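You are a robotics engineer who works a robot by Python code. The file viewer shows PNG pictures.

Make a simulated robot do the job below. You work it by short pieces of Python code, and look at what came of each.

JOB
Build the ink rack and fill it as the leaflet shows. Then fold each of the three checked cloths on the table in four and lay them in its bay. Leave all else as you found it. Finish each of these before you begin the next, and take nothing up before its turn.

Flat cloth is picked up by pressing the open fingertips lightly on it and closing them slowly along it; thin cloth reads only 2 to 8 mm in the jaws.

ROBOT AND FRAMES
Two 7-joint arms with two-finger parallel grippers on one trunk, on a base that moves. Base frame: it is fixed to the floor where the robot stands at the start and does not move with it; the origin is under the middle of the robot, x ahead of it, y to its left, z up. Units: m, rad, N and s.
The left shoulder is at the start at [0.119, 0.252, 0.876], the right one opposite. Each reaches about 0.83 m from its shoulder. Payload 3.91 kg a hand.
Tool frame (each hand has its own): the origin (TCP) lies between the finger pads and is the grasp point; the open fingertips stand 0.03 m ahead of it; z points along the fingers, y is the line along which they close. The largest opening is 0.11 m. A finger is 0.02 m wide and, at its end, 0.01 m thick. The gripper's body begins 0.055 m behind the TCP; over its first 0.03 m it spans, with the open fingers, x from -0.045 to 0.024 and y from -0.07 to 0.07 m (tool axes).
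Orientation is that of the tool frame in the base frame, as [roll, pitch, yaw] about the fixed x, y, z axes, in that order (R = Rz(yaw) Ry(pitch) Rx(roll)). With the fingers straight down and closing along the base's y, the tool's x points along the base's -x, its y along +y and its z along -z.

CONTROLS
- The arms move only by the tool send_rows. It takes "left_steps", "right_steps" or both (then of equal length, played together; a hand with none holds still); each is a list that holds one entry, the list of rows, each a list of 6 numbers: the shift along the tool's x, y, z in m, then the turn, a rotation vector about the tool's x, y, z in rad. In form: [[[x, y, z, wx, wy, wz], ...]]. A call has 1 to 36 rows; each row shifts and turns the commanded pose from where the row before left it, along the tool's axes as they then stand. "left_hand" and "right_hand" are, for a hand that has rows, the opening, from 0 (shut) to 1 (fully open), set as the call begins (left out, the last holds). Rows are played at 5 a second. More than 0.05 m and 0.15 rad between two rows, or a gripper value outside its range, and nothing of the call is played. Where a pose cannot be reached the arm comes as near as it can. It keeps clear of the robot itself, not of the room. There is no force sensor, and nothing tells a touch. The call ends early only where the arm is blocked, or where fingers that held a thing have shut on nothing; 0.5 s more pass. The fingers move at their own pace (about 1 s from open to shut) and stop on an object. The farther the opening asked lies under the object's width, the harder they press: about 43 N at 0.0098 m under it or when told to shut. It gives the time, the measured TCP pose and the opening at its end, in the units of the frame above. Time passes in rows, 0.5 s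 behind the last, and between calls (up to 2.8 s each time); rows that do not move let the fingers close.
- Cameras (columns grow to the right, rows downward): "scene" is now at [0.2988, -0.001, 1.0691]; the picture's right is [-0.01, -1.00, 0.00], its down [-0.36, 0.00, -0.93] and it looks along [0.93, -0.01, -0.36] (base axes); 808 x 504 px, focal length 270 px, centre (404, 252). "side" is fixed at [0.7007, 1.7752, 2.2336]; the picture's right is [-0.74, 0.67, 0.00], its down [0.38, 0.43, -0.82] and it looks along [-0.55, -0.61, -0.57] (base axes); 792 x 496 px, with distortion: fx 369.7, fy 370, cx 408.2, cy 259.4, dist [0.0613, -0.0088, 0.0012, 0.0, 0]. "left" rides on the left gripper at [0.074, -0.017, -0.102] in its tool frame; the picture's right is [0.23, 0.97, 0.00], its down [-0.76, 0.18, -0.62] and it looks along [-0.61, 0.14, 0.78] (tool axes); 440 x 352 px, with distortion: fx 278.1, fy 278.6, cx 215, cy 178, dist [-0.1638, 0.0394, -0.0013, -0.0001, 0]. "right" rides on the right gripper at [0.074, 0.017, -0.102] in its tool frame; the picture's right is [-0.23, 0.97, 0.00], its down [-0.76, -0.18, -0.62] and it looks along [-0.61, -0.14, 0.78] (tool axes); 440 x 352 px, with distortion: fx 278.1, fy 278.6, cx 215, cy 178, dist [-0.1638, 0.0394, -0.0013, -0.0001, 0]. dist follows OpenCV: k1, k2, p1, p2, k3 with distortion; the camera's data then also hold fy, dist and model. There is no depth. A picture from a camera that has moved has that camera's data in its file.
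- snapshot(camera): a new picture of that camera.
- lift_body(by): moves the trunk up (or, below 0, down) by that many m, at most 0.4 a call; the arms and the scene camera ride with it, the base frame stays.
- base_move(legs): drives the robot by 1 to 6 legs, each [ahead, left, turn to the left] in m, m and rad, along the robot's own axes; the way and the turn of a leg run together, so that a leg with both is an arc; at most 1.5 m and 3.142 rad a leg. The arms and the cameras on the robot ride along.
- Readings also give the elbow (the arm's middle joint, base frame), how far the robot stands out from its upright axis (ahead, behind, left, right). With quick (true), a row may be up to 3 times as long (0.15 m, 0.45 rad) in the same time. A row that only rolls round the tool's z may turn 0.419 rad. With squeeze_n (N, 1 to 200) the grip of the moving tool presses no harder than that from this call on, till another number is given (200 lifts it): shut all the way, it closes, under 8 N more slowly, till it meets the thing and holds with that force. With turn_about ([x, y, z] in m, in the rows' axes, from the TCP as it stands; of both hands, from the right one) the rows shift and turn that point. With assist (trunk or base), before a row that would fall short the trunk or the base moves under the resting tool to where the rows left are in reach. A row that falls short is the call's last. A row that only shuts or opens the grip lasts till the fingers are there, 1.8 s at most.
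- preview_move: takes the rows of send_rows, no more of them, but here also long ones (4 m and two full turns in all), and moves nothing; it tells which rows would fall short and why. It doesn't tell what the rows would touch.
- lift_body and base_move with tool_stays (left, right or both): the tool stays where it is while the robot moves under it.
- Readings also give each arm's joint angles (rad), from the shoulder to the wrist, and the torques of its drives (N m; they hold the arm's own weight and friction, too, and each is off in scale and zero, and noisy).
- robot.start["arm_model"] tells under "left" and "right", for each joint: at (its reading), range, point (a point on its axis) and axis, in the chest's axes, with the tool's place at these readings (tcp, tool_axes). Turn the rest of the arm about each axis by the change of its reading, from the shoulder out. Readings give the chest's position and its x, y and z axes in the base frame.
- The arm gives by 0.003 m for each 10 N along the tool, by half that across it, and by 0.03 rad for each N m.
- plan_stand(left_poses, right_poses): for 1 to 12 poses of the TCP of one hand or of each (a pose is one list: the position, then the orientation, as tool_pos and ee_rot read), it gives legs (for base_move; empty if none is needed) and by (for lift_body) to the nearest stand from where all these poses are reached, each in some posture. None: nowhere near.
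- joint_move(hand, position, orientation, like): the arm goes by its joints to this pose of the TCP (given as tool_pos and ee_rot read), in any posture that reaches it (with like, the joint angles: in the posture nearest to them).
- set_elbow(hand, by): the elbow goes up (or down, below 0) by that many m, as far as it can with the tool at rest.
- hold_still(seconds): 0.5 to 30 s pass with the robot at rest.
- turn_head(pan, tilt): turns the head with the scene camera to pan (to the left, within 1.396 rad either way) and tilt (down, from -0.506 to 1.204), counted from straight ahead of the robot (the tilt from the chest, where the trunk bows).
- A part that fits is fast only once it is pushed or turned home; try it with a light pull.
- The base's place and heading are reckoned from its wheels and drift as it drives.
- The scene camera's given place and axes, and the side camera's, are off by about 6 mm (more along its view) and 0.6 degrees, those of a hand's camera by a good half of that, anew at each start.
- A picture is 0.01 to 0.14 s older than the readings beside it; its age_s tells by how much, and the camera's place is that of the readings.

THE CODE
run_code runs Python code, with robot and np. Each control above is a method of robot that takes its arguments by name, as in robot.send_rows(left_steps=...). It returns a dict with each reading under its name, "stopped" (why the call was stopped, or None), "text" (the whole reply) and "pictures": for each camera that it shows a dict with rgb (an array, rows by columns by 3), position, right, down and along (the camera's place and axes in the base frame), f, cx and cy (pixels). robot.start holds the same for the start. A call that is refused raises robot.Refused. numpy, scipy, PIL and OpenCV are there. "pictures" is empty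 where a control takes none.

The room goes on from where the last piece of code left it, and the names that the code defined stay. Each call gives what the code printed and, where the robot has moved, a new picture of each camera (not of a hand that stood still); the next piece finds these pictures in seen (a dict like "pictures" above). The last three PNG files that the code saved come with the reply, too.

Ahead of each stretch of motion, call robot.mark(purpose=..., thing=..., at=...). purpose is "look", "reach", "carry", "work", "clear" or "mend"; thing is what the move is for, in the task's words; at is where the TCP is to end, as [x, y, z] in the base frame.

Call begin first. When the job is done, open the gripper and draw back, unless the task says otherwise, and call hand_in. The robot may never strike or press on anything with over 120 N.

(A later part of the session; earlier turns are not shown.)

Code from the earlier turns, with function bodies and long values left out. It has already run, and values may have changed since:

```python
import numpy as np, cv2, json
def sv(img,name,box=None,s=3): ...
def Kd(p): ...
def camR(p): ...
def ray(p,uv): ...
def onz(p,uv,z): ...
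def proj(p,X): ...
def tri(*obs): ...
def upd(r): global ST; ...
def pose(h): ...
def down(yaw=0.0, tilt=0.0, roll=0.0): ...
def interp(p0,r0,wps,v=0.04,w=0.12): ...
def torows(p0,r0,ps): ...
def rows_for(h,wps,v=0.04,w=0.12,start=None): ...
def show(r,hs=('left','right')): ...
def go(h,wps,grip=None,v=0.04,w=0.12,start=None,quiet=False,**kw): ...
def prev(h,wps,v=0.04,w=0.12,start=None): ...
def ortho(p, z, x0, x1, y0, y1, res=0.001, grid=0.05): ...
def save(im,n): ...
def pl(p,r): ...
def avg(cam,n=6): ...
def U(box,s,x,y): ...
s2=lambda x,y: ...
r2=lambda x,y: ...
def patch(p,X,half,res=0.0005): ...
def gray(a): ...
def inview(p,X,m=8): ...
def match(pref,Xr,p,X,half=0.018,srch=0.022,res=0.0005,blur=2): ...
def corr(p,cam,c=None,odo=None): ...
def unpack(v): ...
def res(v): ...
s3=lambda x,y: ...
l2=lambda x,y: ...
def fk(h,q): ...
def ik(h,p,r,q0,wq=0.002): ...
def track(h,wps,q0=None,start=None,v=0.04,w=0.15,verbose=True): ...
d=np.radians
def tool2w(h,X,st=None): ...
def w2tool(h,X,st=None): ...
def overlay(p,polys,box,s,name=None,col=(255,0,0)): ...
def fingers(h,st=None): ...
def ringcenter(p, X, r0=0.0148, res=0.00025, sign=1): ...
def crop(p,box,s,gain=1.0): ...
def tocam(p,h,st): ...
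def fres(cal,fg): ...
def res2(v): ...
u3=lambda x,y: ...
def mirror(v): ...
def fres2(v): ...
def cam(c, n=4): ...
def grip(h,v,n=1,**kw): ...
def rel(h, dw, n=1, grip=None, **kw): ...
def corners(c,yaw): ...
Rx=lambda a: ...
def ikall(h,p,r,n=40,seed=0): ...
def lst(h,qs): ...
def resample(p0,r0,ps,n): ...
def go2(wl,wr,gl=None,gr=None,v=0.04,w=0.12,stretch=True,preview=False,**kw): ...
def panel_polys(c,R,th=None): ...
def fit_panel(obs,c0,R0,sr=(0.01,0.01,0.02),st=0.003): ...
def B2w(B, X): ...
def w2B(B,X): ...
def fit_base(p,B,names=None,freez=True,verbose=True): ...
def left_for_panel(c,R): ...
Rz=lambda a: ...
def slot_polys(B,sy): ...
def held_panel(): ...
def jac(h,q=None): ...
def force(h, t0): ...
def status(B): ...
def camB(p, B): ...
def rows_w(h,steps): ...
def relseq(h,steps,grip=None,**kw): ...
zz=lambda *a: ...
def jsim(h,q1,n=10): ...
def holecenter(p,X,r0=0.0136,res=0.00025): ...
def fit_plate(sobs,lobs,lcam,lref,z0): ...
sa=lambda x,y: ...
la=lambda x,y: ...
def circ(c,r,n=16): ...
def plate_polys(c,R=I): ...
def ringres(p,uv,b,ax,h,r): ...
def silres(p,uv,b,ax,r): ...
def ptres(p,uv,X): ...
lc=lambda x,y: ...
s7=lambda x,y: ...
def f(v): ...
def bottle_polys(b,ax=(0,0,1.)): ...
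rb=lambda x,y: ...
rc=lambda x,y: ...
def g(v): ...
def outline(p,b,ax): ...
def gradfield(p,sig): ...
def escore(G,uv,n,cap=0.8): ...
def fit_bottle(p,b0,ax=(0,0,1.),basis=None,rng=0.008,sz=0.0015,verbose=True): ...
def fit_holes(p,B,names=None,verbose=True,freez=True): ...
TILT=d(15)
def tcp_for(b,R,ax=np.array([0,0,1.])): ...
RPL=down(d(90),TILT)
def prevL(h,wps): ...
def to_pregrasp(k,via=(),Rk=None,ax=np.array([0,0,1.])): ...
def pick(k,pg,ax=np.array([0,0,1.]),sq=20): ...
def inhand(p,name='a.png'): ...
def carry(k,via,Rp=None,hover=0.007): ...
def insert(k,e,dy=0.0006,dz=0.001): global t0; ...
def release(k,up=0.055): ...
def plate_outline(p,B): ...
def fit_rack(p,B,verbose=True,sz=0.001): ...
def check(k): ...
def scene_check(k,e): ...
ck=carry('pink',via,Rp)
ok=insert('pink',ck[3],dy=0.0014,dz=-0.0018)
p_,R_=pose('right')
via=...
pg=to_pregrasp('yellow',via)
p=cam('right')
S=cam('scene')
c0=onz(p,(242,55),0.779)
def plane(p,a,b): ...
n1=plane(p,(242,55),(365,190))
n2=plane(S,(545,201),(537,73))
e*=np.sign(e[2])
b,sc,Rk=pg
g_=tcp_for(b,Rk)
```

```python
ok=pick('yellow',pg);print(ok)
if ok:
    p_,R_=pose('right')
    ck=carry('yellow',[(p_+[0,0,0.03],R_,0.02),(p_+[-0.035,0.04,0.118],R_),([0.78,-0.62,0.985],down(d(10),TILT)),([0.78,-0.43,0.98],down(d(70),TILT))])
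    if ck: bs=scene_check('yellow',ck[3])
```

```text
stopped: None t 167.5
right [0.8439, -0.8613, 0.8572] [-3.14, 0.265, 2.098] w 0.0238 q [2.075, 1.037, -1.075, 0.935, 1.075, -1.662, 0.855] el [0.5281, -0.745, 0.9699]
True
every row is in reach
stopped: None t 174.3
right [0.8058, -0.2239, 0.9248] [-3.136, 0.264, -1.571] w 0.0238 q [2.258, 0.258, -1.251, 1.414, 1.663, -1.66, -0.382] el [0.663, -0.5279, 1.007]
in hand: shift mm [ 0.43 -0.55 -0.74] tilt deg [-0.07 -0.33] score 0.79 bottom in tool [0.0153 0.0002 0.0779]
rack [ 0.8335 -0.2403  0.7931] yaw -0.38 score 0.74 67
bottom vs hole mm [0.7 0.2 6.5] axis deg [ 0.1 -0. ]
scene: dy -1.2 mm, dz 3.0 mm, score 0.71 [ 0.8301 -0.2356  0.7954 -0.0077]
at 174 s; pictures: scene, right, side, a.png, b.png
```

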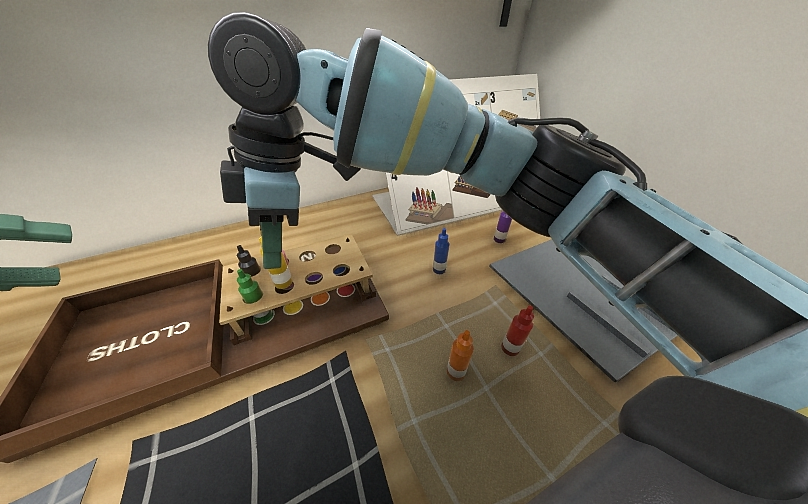

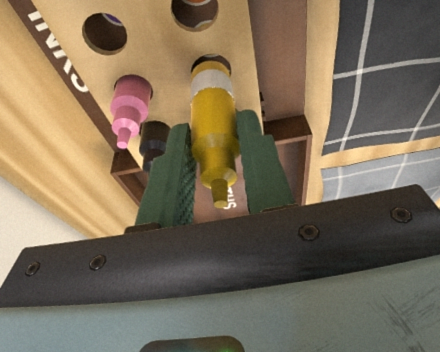

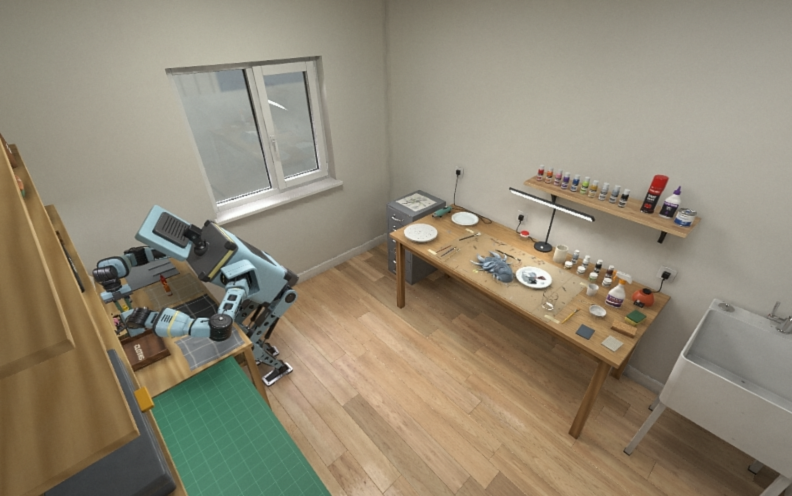

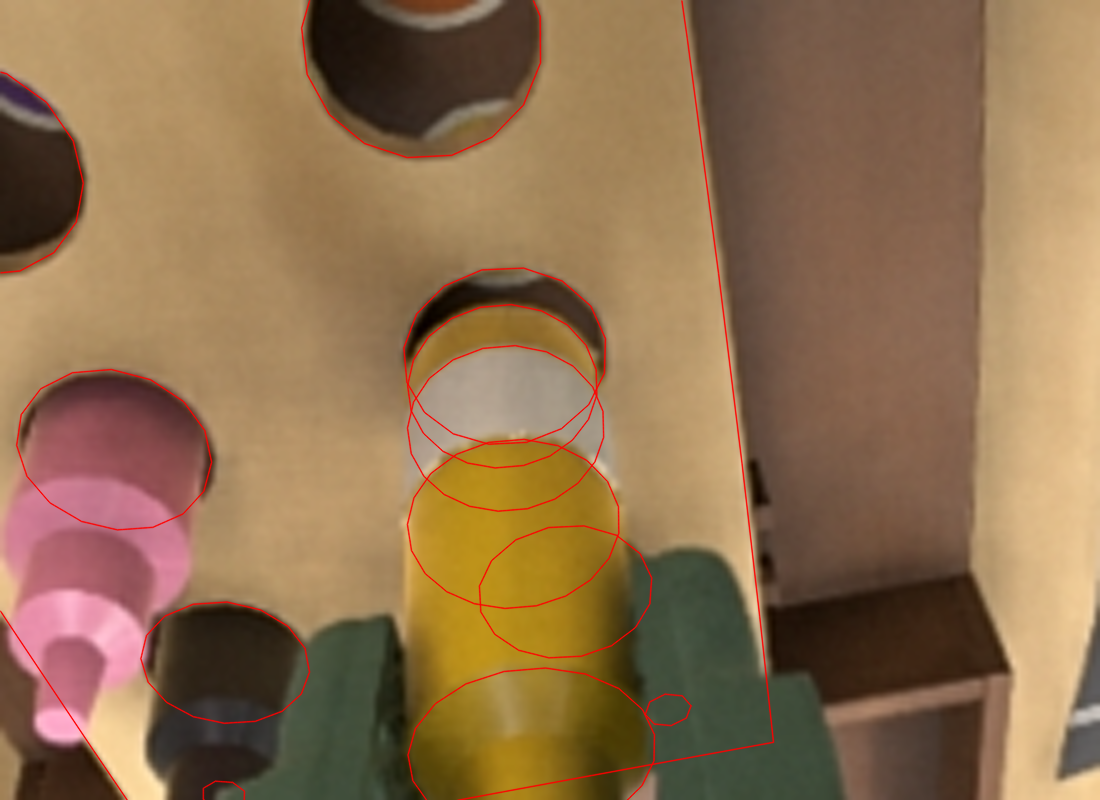

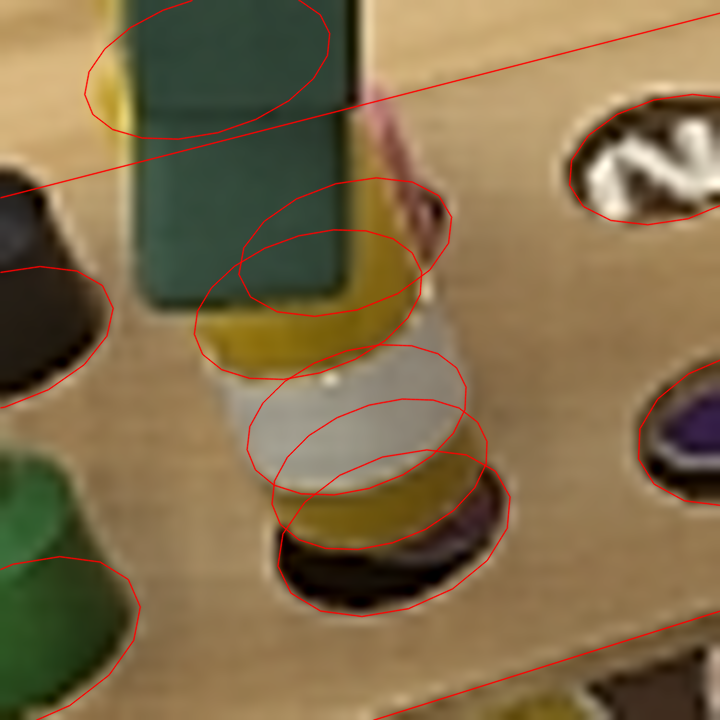

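```python
ok=insert('yellow',ck[3],dy=0.0015,dz=-0.0003);print(ok,pose('right')[0])
if ok:
    via=release('yellow')
    pg=to_pregrasp('purple',via+[([0.80,-0.40,0.955],down(d(60),TILT))])
```

```text
stopped: None t 175.4
right [0.8048, -0.2219, 0.9079] [-3.136, 0.264, -1.571] w 0.0238 q [2.229, 0.262, -1.26, 1.435, 1.641, -1.639, -0.377] el [0.6629, -0.5299, 0.9969]
tq [19.46, 0.51, 8.37, 0.6, 0.09, 0.23, 0.03]
F [ 0.2  0.1  0.1 -0.  -0.  -0.1] lag mm 0.3
stopped: None t 176.6
right [0.8052, -0.2224, 0.8729] [-3.136, 0.264, -1.571] w 0.0238 q [2.168, 0.278, -1.283, 1.468, 1.593, -1.593, -0.379] el [0.663, -0.534, 0.9769]
tq [18.99, -1.08, 8.45, 0.49, 0.15, 0.19, -0.08]
F [ 1.5  2.8  0.2 -0.5  0.2  0.1] lag mm 0.8
True [ 0.8052 -0.2224  0.8729]
stopped: None t 177.1
right [0.8052, -0.2222, 0.8728] [-3.136, 0.264, -1.571] w 0.0367 q [2.168, 0.278, -1.283, 1.468, 1.592, -1.593, -0.379] el [0.663, -0.534, 0.9769]
every row is in reach
stopped: None t 180.7
right [0.8084, -0.645, 0.9329] [3.14, 0.262, 2.969] w 0.0417 q [2.246, 1.131, -1.216, 1.665, 1.452, -1.752, 0.675] el [0.502, -0.7609, 0.9999]
bottle fit shift mm [-2.17 -4.4  -0.49] score 0.78
at 181 s; pictures: scene, right, side, a.png
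```

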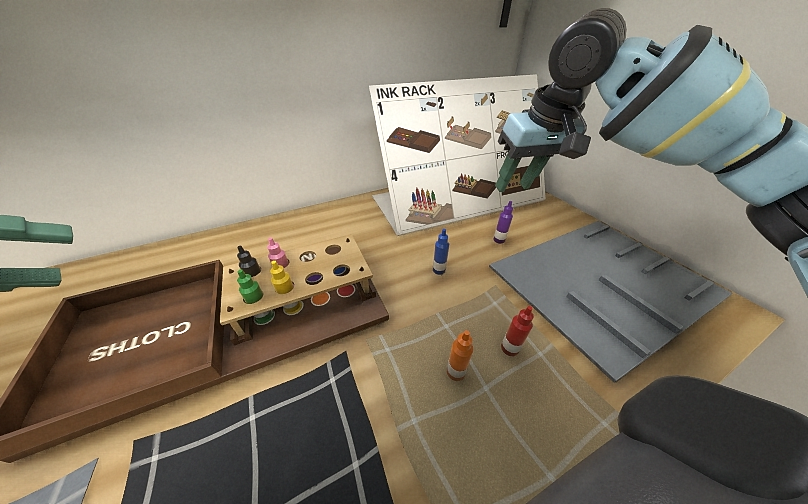

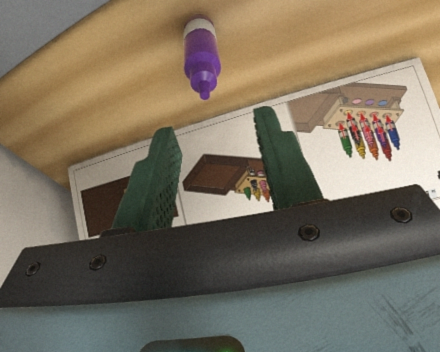

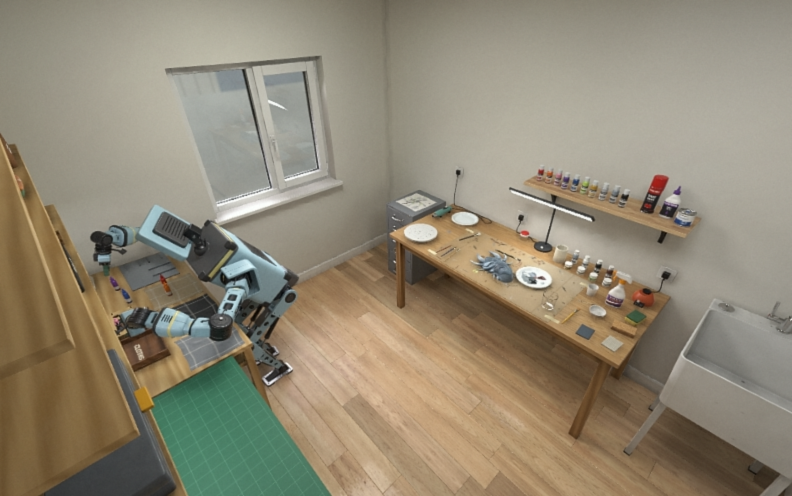

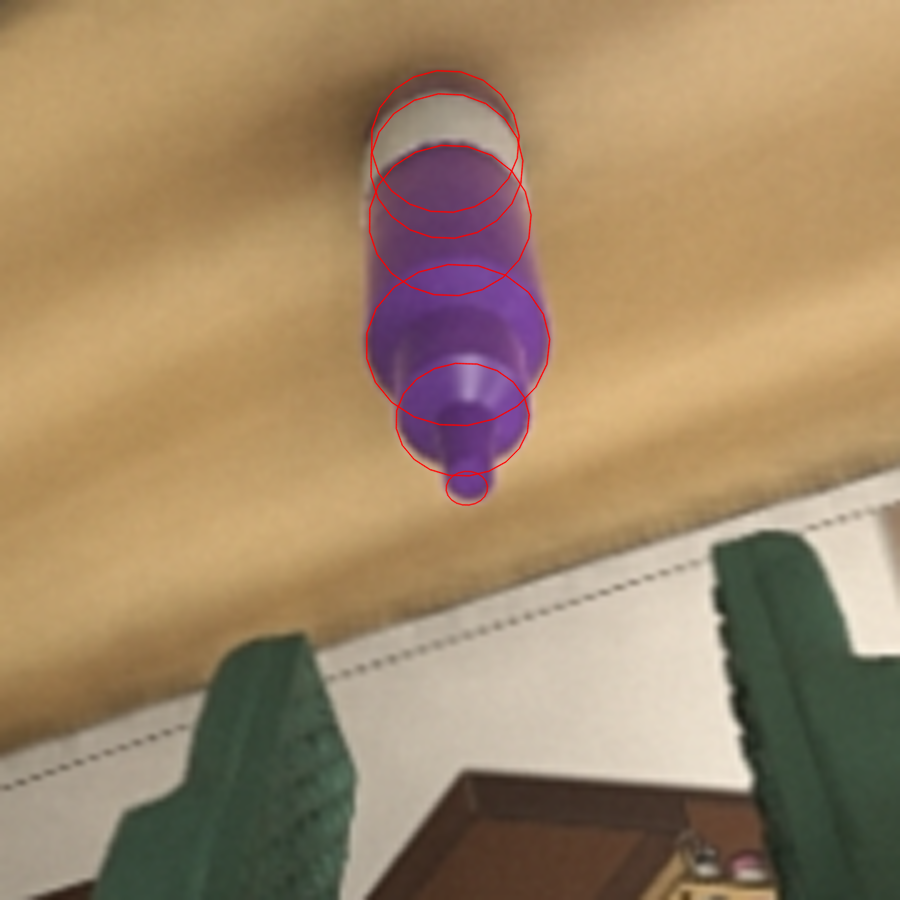

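```python
ok=pick('purple',pg);print(ok)
if ok:
    p_,R_=pose('right')
    ck=carry('purple',[(p_+[0,0,0.03],R_,0.02),(p_+[0,0.035,0.118],down(d(5),TILT)),([0.82,-0.43,0.98],down(d(65),TILT))])
    if ck: bs=scene_check('purple',ck[3])
```

```text
stopped: None t 183.4
right [0.8061, -0.6489, 0.858] [-3.14, 0.262, 2.966] w 0.0238 q [2.15, 1.196, -1.309, 1.74, 1.408, -1.578, 0.705] el [0.4848, -0.771, 0.9789]
True
every row is in reach
stopped: None t 188.2
right [0.8607, -0.268, 0.9251] [3.14, 0.263, -1.573] w 0.0238 q [2.26, 0.269, -1.244, 1.196, 1.649, -1.691, -0.609] el [0.6619, -0.5319, 1.01]
in hand: shift mm [ 0.05 -0.12 -0.72] tilt deg [ 0.04 -0.22] score 0.78 bottom in tool [0.0155 0.0001 0.0787]
rack [ 0.8323 -0.2408  0.7924] yaw -0.38 score 0.76 73
bottom vs hole mm [0.1 0.1 6.6] axis deg [ 0.4 -0. ]
scene: dy -0.4 mm, dz 2.2 mm, score 0.82 [ 0.8301 -0.2356  0.7954 -0.0077]
at 188 s; pictures: scene, right, side, a.png, b.png
```

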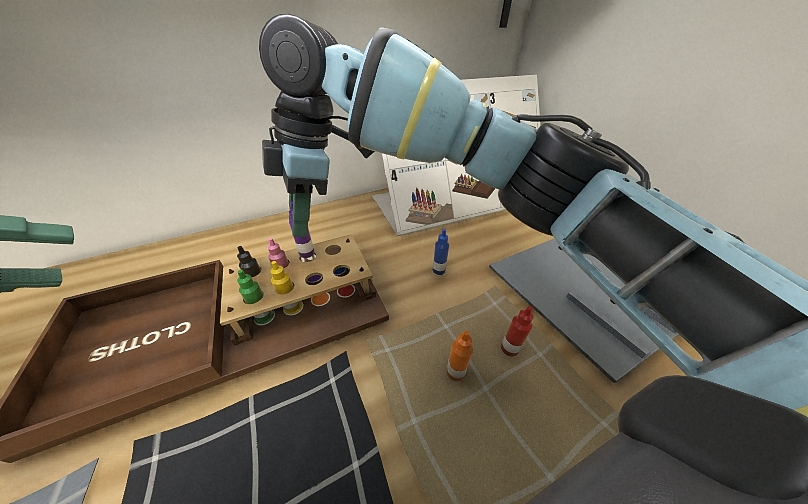

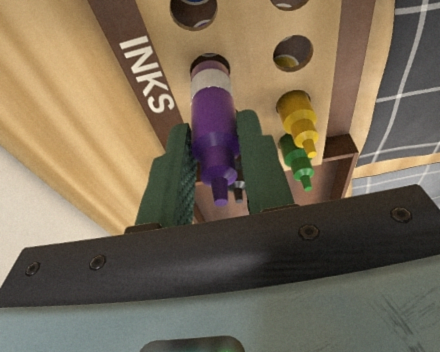

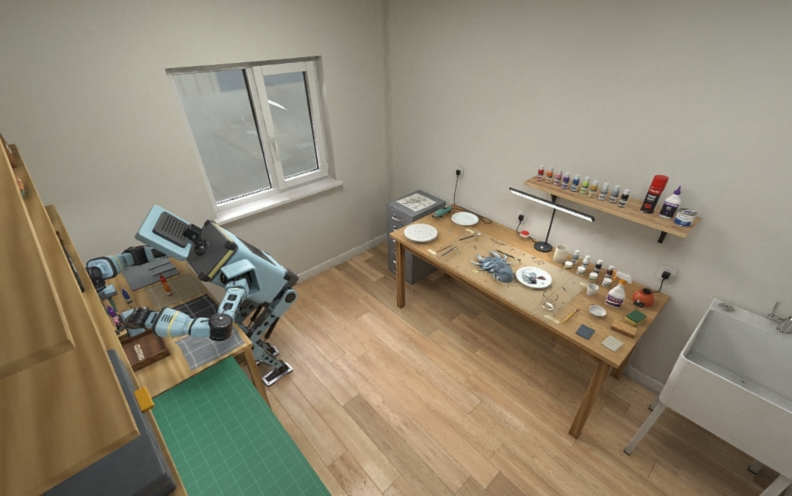

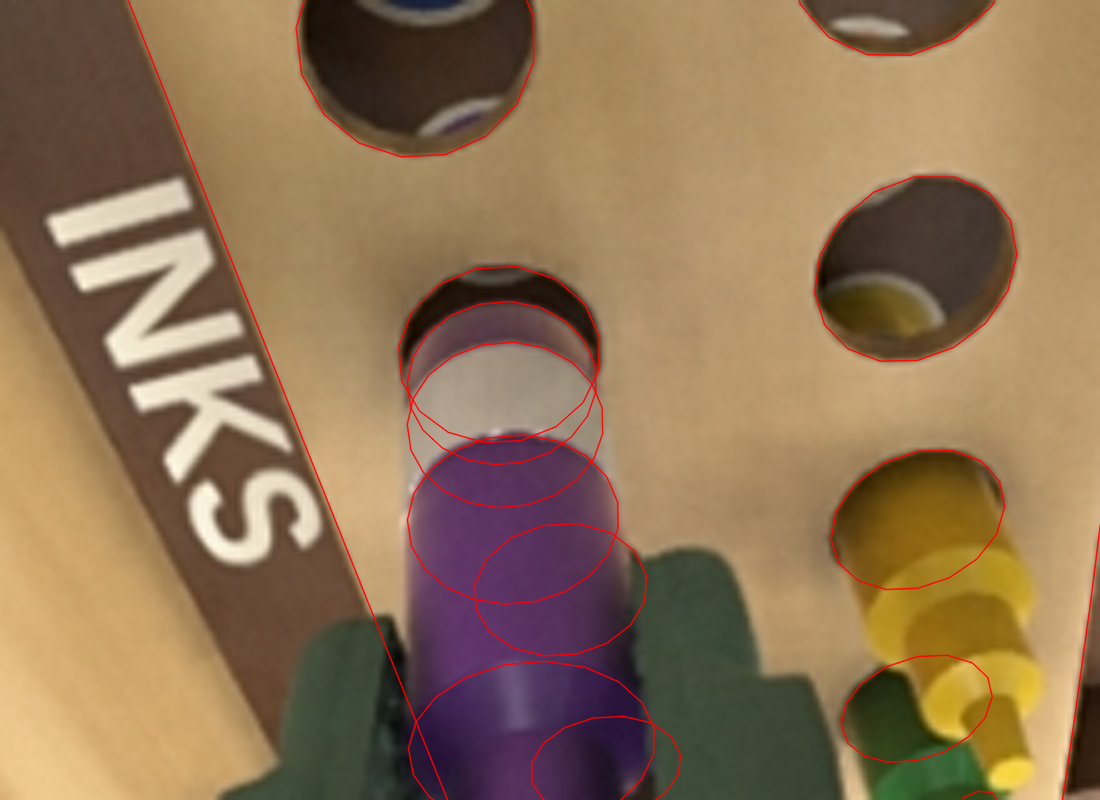

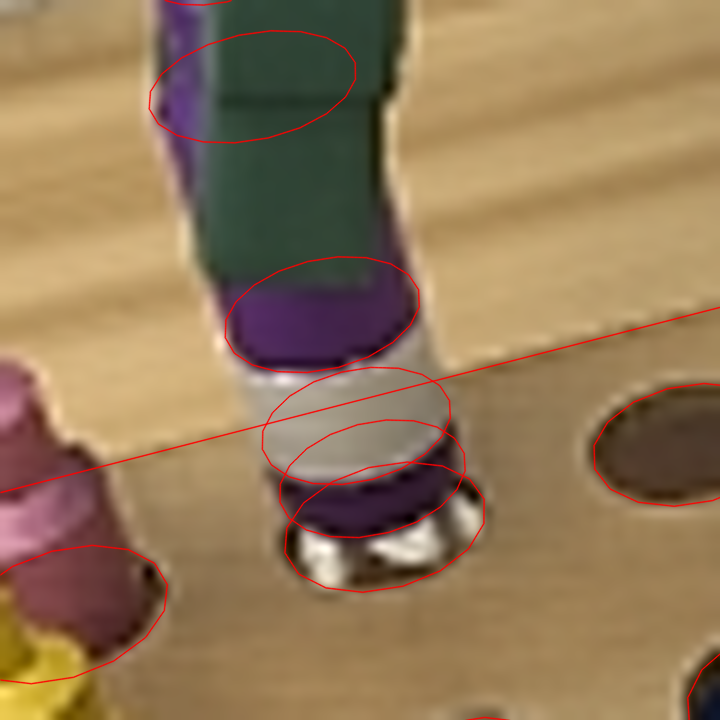

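```python
ok=insert('purple',ck[3],dy=0.0012,dz=0.0);print(ok,pose('right')[0])
if ok:
    via=release('purple')
    pg=to_pregrasp('orange',via+[([0.80,-0.34,0.95],RPL)])
```

```text
stopped: None t 189.5
right [0.8608, -0.2666, 0.9079] [3.14, 0.262, -1.571] w 0.0238 q [2.229, 0.274, -1.251, 1.215, 1.63, -1.669, -0.606] el [0.6619, -0.5339, 0.9999]
tq [19.93, 0.22, 7.89, 0.92, 0.21, 0.16, -0.04]
F [ 0.   0.1 -0.8 -0.  -0.   0. ] lag mm 0.4
stopped: None t 190.6
right [0.8608, -0.2664, 0.8735] [3.141, 0.263, -1.571] w 0.0238 q [2.168, 0.29, -1.264, 1.25, 1.592, -1.623, -0.606] el [0.6619, -0.539, 0.98]
tq [18.97, 0.7, 7.3, 1.14, 0.06, 0.12, -0.02]
F [-1.2 -0.7 -2.8  0.1 -0.3 -0.1] lag mm 1.5
True [ 0.8608 -0.2664  0.8735]
stopped: None t 191.1
right [0.8606, -0.2665, 0.8722] [3.141, 0.263, -1.571] w 0.0367 q [2.166, 0.291, -1.265, 1.251, 1.59, -1.621, -0.606] el [0.662, -0.5389, 0.9789]
every row is in reach
stopped: None t 193.6
right [0.6064, -0.4023, 0.9352] [3.14, 0.265, -1.574] w 0.0417 q [2.201, 0.958, -1.03, 2.344, 1.984, -1.682, -0.098] el [0.5481, -0.729, 0.9951]
bottle fit shift mm [ 2.48 -1.69 -0.13] score 0.72
at 194 s; pictures: scene, right, side, a.png
```

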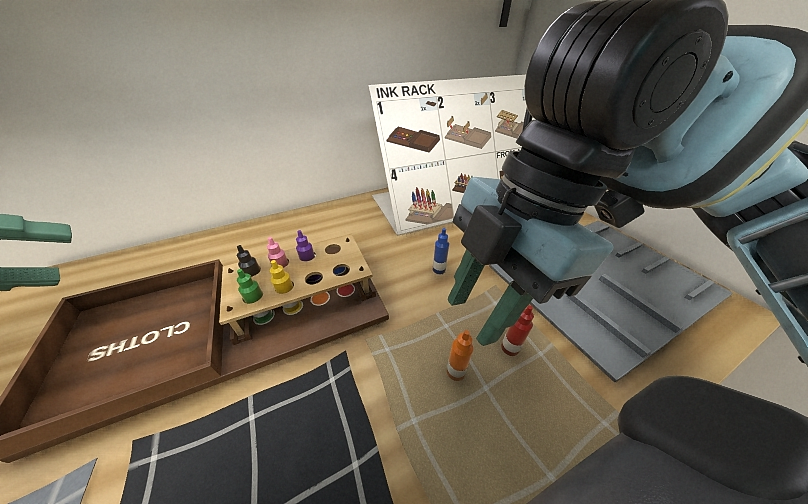

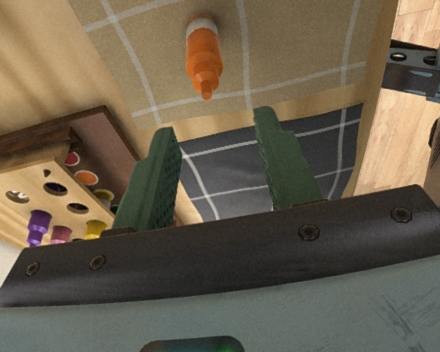

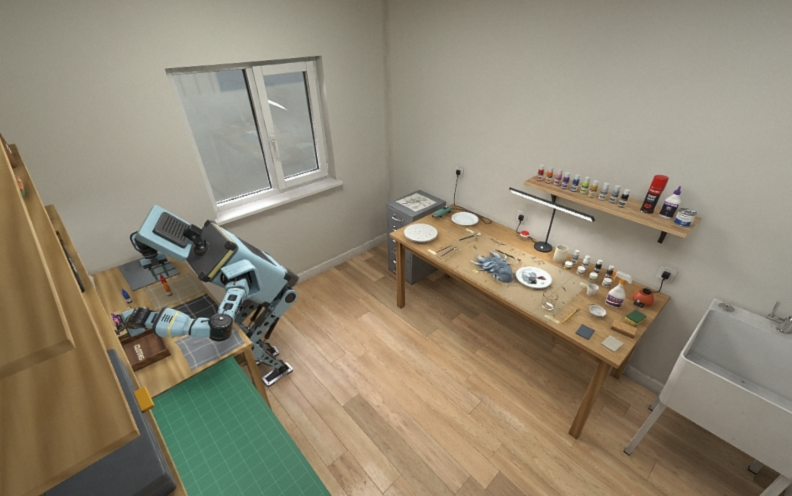

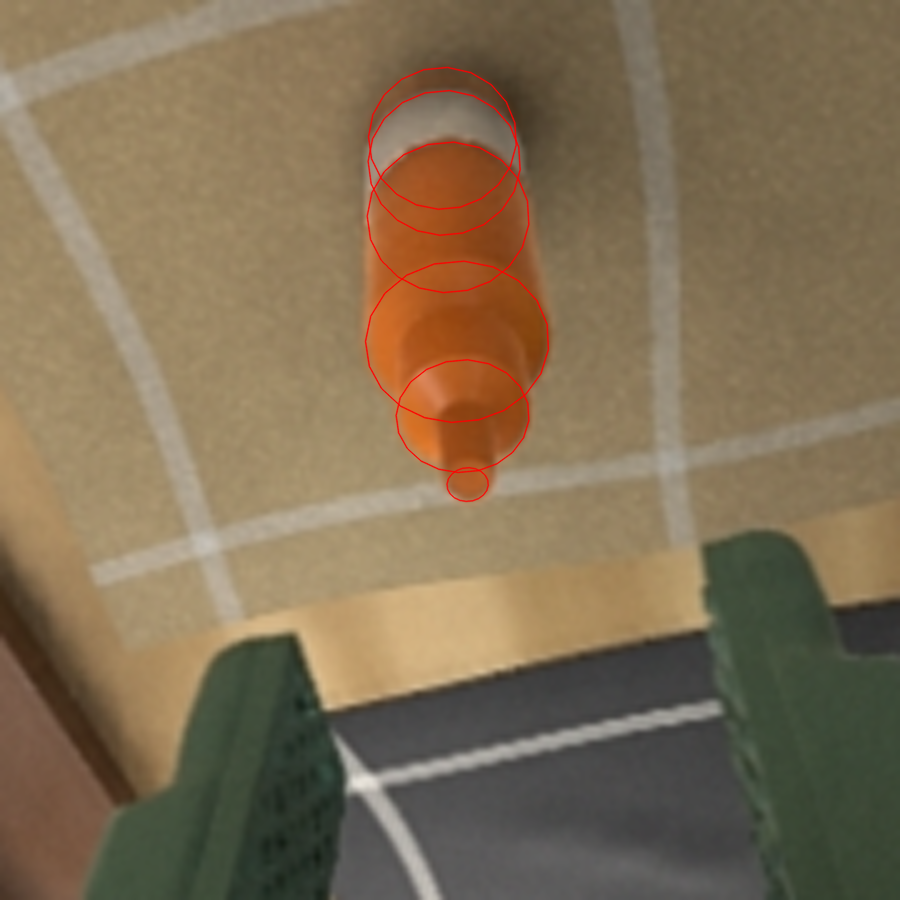

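```python
CP=[cam('right')]
ok=pick('orange',pg);print(ok)
if ok:
    p_,R_=pose('right')
    ck=carry('orange',[(p_+[0,0,0.03],R_,0.02),(p_+[0.05,0.025,0.088],R_)])
    if ck: bs=scene_check('orange',ck[3])
```

```text
stopped: None t 196.2
right [0.6101, -0.4028, 0.8593] [-3.138, 0.26, -1.564] w 0.0238 q [2.039, 1.014, -1.14, 2.421, 1.766, -1.569, -0.161] el [0.5343, -0.74, 0.961]
True
every row is in reach
stopped: None t 199.0
right [0.8069, -0.2671, 0.924] [3.135, 0.262, -1.572] w 0.0238 q [2.241, 0.363, -1.227, 1.477, 1.684, -1.691, -0.421] el [0.6559, -0.5629, 1.001]
in hand: shift mm [ 0.26 -0.88 -0.46] tilt deg [ 0.11 -0.51] score 0.83 bottom in tool [0.0155 0.0005 0.0783]
rack [ 0.833  -0.2399  0.7929] yaw -0.35 score 0.69 76
bottom vs hole mm [ 1.3 -0.6  5.5] axis deg [ 1.1 -0. ]
scene: dy -0.6 mm, dz 2.2 mm, score 0.73 [ 0.8304 -0.2358  0.7954 -0.0077]
at 199 s; pictures: scene, right, side, a.png, b.png
```

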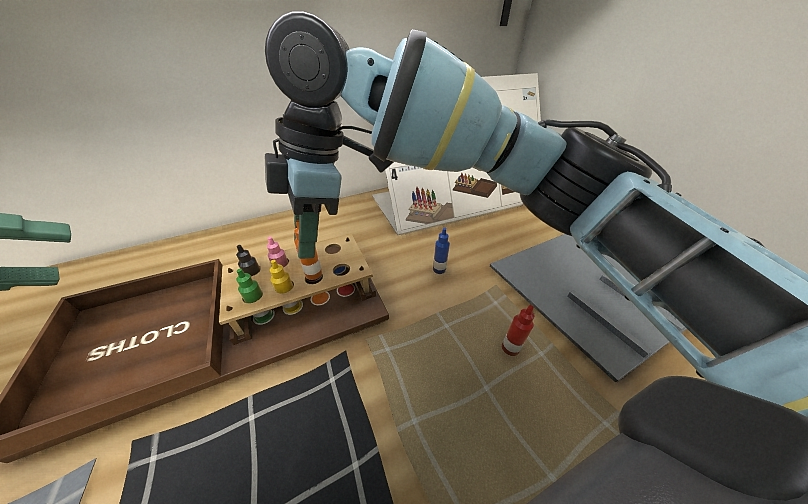

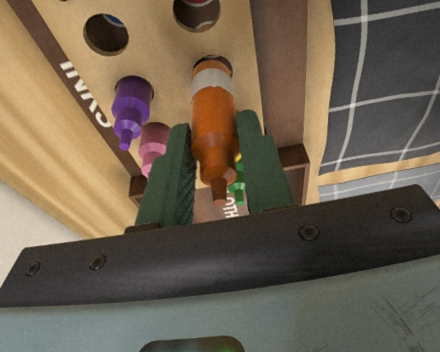

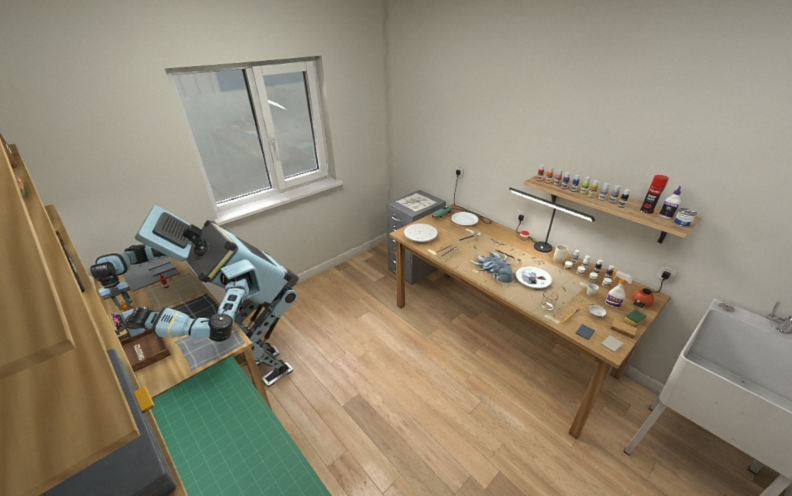

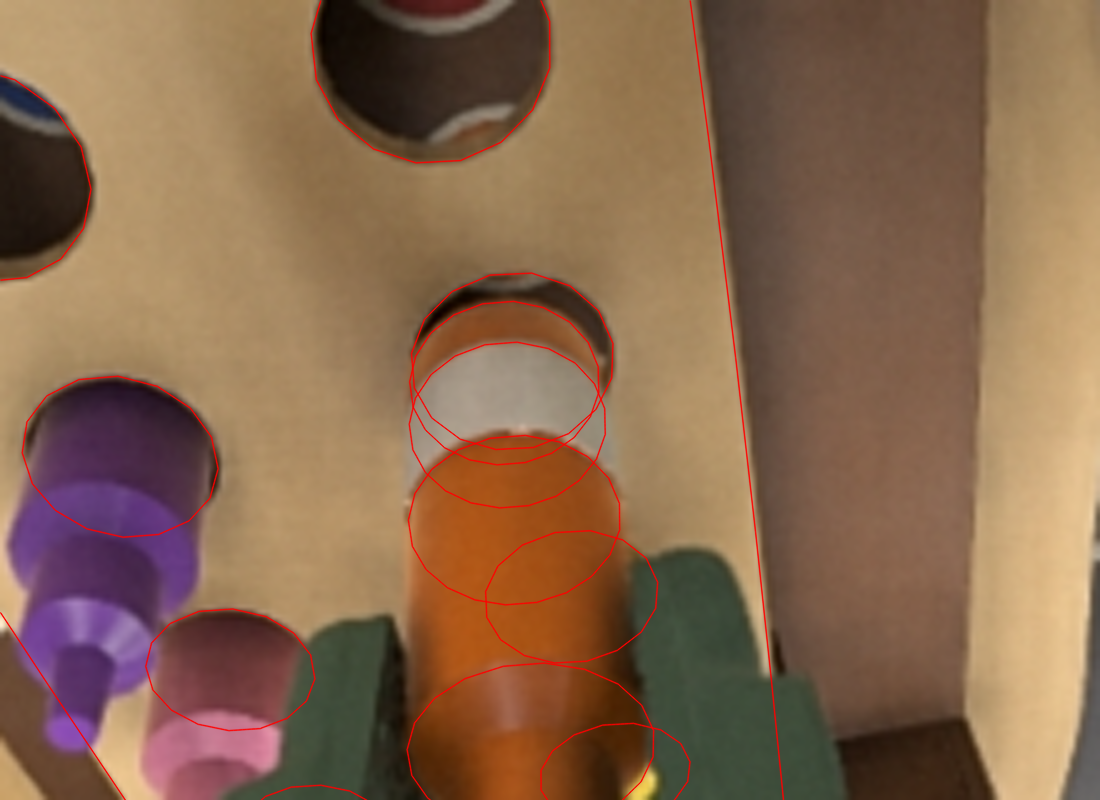

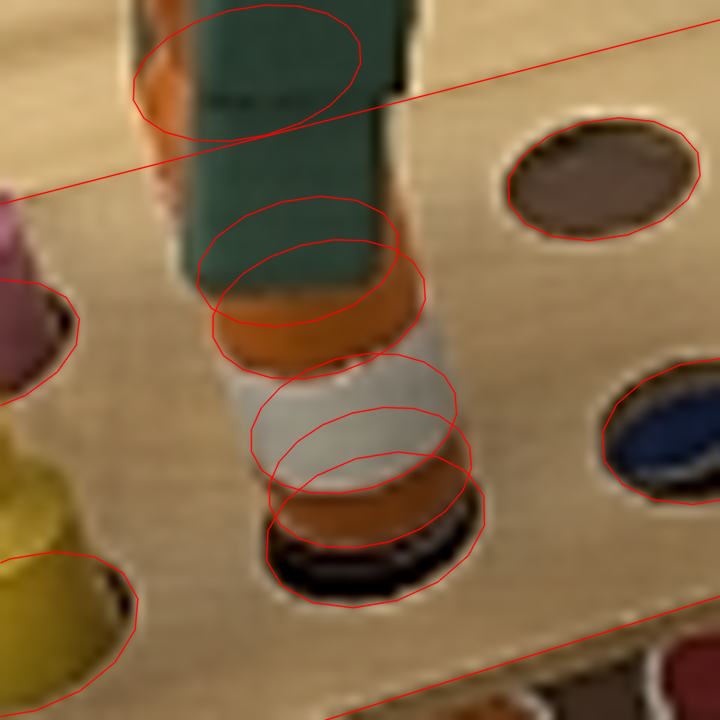

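```python
ok=insert('orange',ck[3]+[0.0003,0,0],dy=0.0012,dz=-0.0004);print(ok,pose('right')[0])
if ok:
    via=release('orange')
    pg=to_pregrasp('blue',via+[([0.80,-0.34,0.94],down(d(80),TILT))])
```

```text
stopped: None t 200.1
right [0.8049, -0.2656, 0.9079] [3.135, 0.262, -1.572] w 0.0238 q [2.213, 0.37, -1.236, 1.503, 1.663, -1.67, -0.412] el [0.656, -0.5651, 0.991]
tq [19.01, 0.35, 8.46, 0.4, 0.15, 0.18, -0.08]
F [-0.8 -1.6 -0.3  0.2 -0.2  0. ] lag mm 0.0
stopped: None t 201.2
right [0.8047, -0.2656, 0.8738] [3.137, 0.262, -1.571] w 0.0238 q [2.157, 0.387, -1.272, 1.534, 1.625, -1.611, -0.419] el [0.6539, -0.5701, 0.9751]
tq [17.25, 0.27, 7.41, 0.69, 0.0, 0.09, 0.0]
F [-2.  -1.5 -3.7  0.2 -0.4 -0.1] lag mm 1.4
True [ 0.8047 -0.2656  0.8738]
stopped: None t 201.7
right [0.8046, -0.2655, 0.8724] [3.138, 0.262, -1.571] w 0.0367 q [2.155, 0.389, -1.274, 1.538, 1.621, -1.607, -0.419] el [0.6541, -0.5711, 0.9739]
every row is in reach
stopped: None t 204.0
right [0.7837, -0.4821, 0.9342] [3.138, 0.262, -2.361] w 0.0417 q [2.22, 0.939, -1.169, 1.829, 1.655, -1.703, 0.131] el [0.5539, -0.7242, 0.9971]
bottle fit shift mm [ 0.78 -4.09 -0.18] score 0.77
at 204 s; pictures: scene, right, side, a.png
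```

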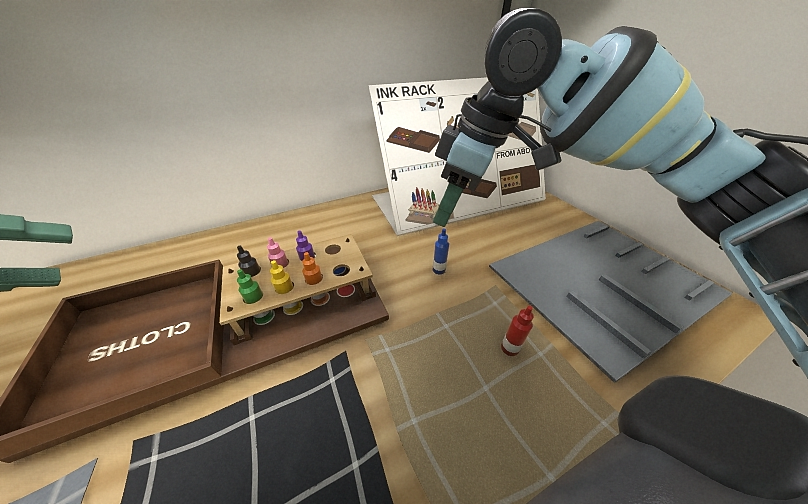

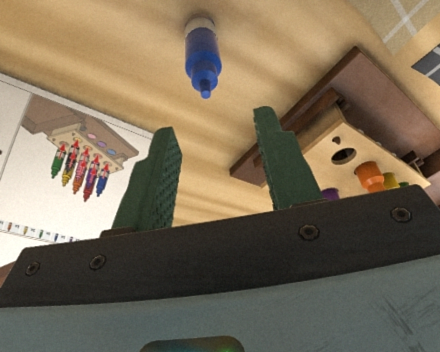

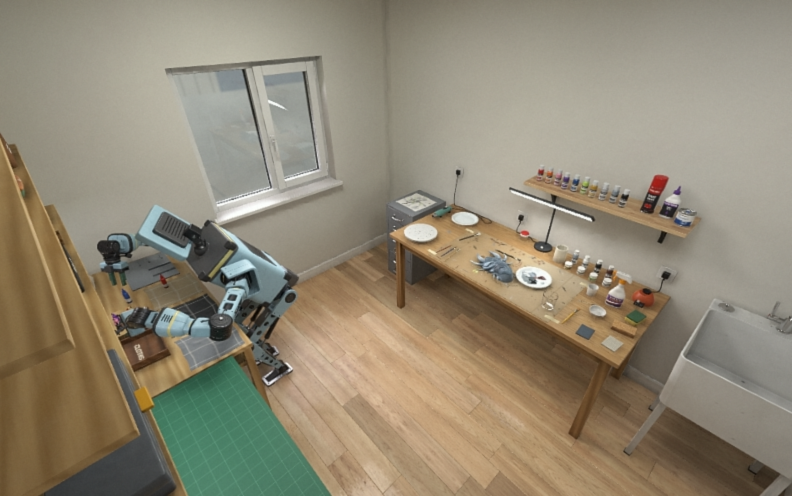

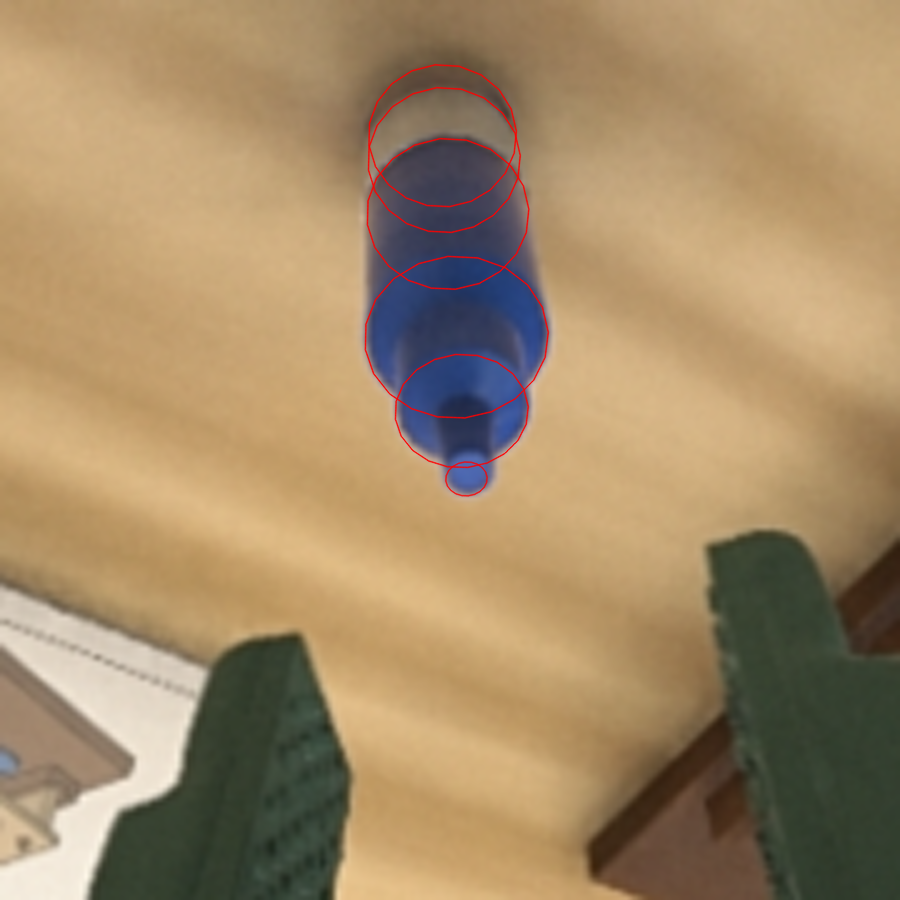

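```python
ok=pick('blue',pg);print(ok)
if ok:
    p_,R_=pose('right')
    ck=carry('blue',[(p_+[0,0,0.03],R_,0.02),(p_+[0.022,0.04,0.085],down(d(58),TILT))])
    if ck: bs=scene_check('blue',ck[3])
```

```text
stopped: None t 206.6
right [0.7849, -0.4853, 0.8581] [-3.136, 0.262, -2.357] w 0.0238 q [2.093, 0.993, -1.239, 1.899, 1.55, -1.553, 0.112] el [0.541, -0.735, 0.968]
True
every row is in reach
stopped: None t 209.7
right [0.8606, -0.3102, 0.9246] [3.142, 0.26, -1.571] w 0.0238 q [2.255, 0.37, -1.239, 1.258, 1.667, -1.709, -0.644] el [0.6549, -0.565, 1.0071]
in hand: shift mm [-0.01  0.01 -1.14] tilt deg [0.1  0.22] score 0.82 bottom in tool [ 0.0163 -0.0002  0.0788]
rack [ 0.8318 -0.2403  0.7927] yaw -0.34 score 0.74 78
bottom vs hole mm [ 1.1 -0.6  5.6] axis deg [0.1 0.2]
scene: dy 0.0 mm, dz 1.4 mm, score 0.79 [ 0.8301 -0.2356  0.7954 -0.0077]
at 210 s; pictures: scene, right, side, a.png, b.png
```

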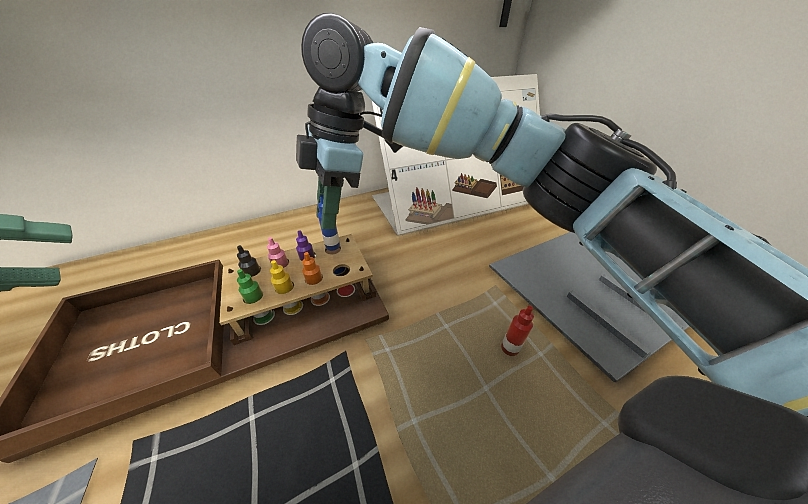

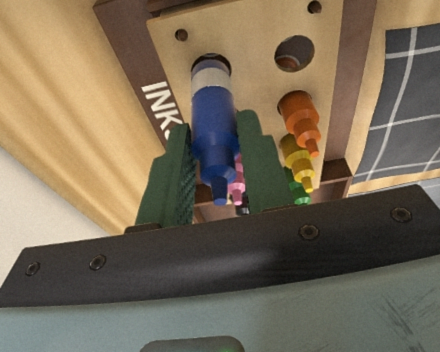

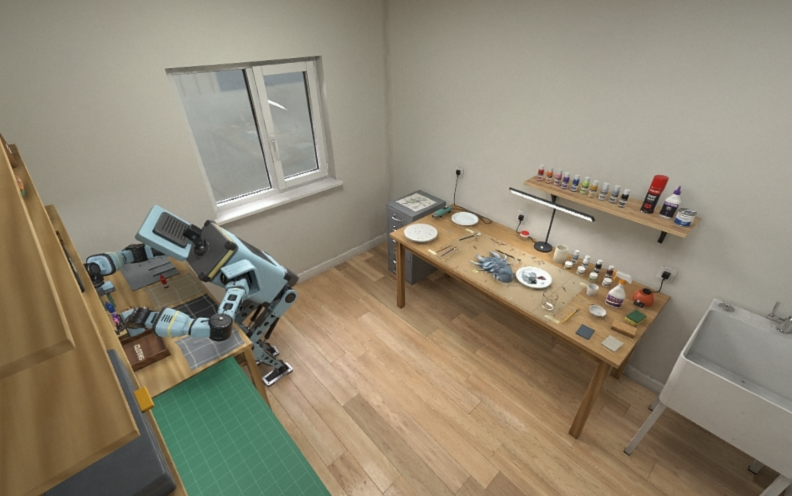

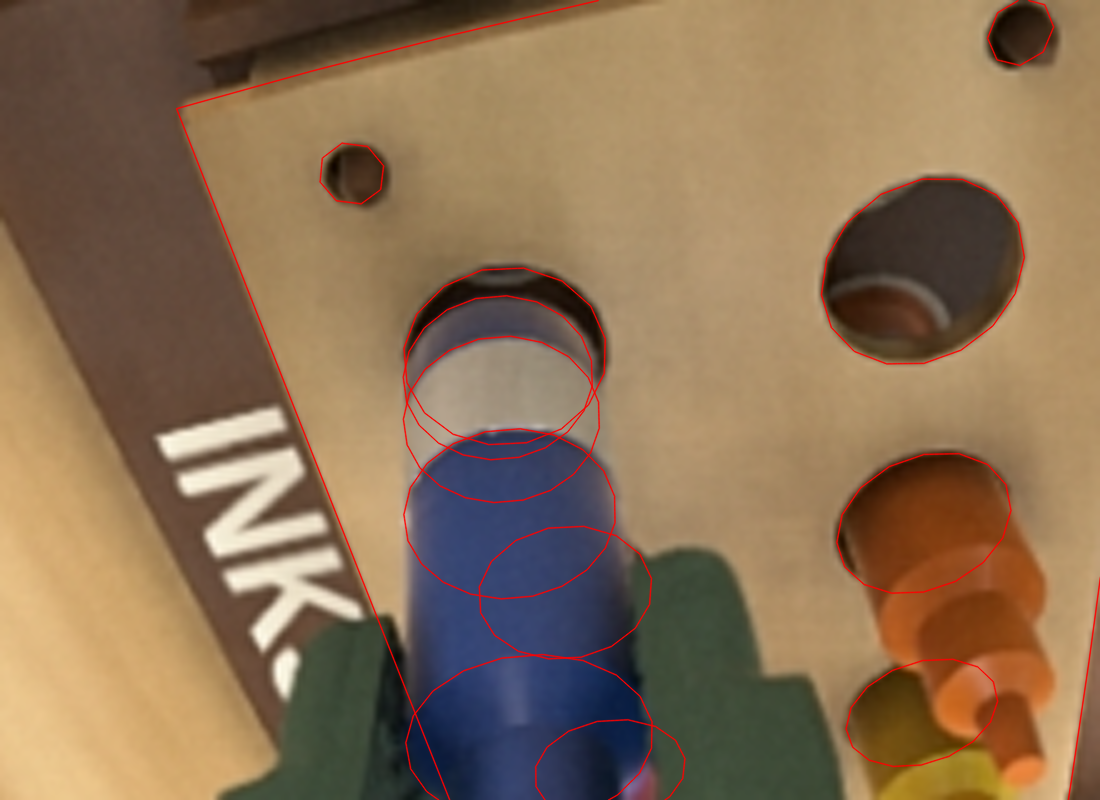

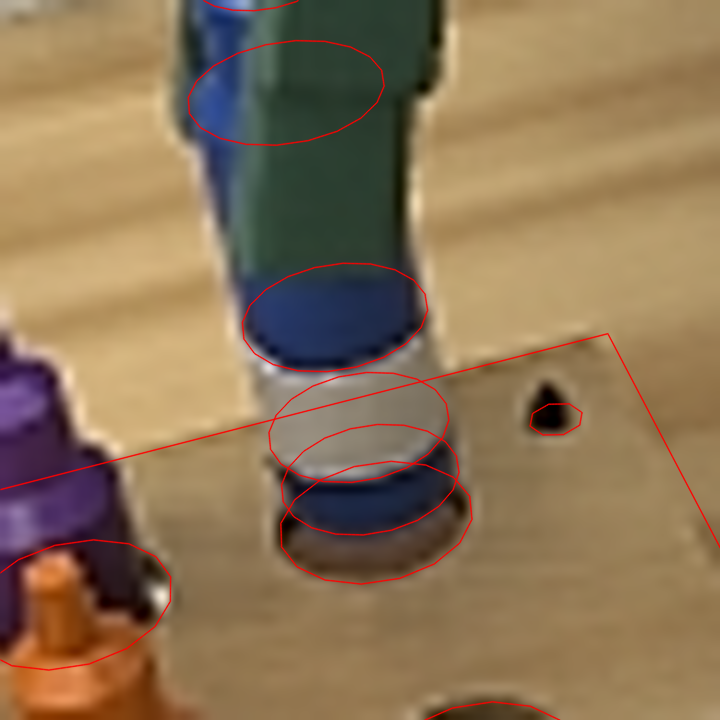

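```python
ok=insert('blue',ck[3],dy=0.0009,dz=-0.0005);print(ok,pose('right')[0])
if ok:
    via=release('blue')
    pg=to_pregrasp('red',via+[([0.80,-0.36,0.945],RPL)])
    CP.append(cam('right'))
```

```text
stopped: None t 210.8
right [0.8596, -0.3094, 0.9084] [3.142, 0.26, -1.571] w 0.0238 q [2.227, 0.38, -1.244, 1.286, 1.651, -1.688, -0.635] el [0.654, -0.568, 0.997]
tq [19.97, 0.33, 8.17, 1.14, 0.17, 0.15, -0.03]
F [-1.1 -0.6 -0.1  0.1 -0.2 -0. ] lag mm -0.1
stopped: None t 211.8
right [0.8589, -0.3088, 0.8738] [3.142, 0.26, -1.569] w 0.0238 q [2.164, 0.396, -1.257, 1.323, 1.611, -1.639, -0.637] el [0.6533, -0.5731, 0.977]
tq [18.46, 0.22, 7.58, 1.09, 0.07, 0.16, -0.01]
F [-1.  -0.3 -2.5  0.1 -0.3 -0.1] lag mm 0.8
True [ 0.8589 -0.3088  0.8738]
stopped: None t 212.4
right [0.8593, -0.3091, 0.8725] [3.134, 0.264, -1.573] w 0.037 q [2.161, 0.396, -1.255, 1.318, 1.616, -1.641, -0.641] el [0.6531, -0.5731, 0.9762]
every row is in reach
stopped: None t 214.9
right [0.6035, -0.4941, 0.9338] [-3.131, 0.26, -1.562] w 0.042 q [2.162, 1.283, -0.995, 2.334, 2.049, -1.716, -0.428] el [0.4552, -0.7841, 0.9921]
bottle fit shift mm [ 0.98  0.19 -0.28] score 0.75
at 215 s; pictures: scene, right, side, a.png
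```

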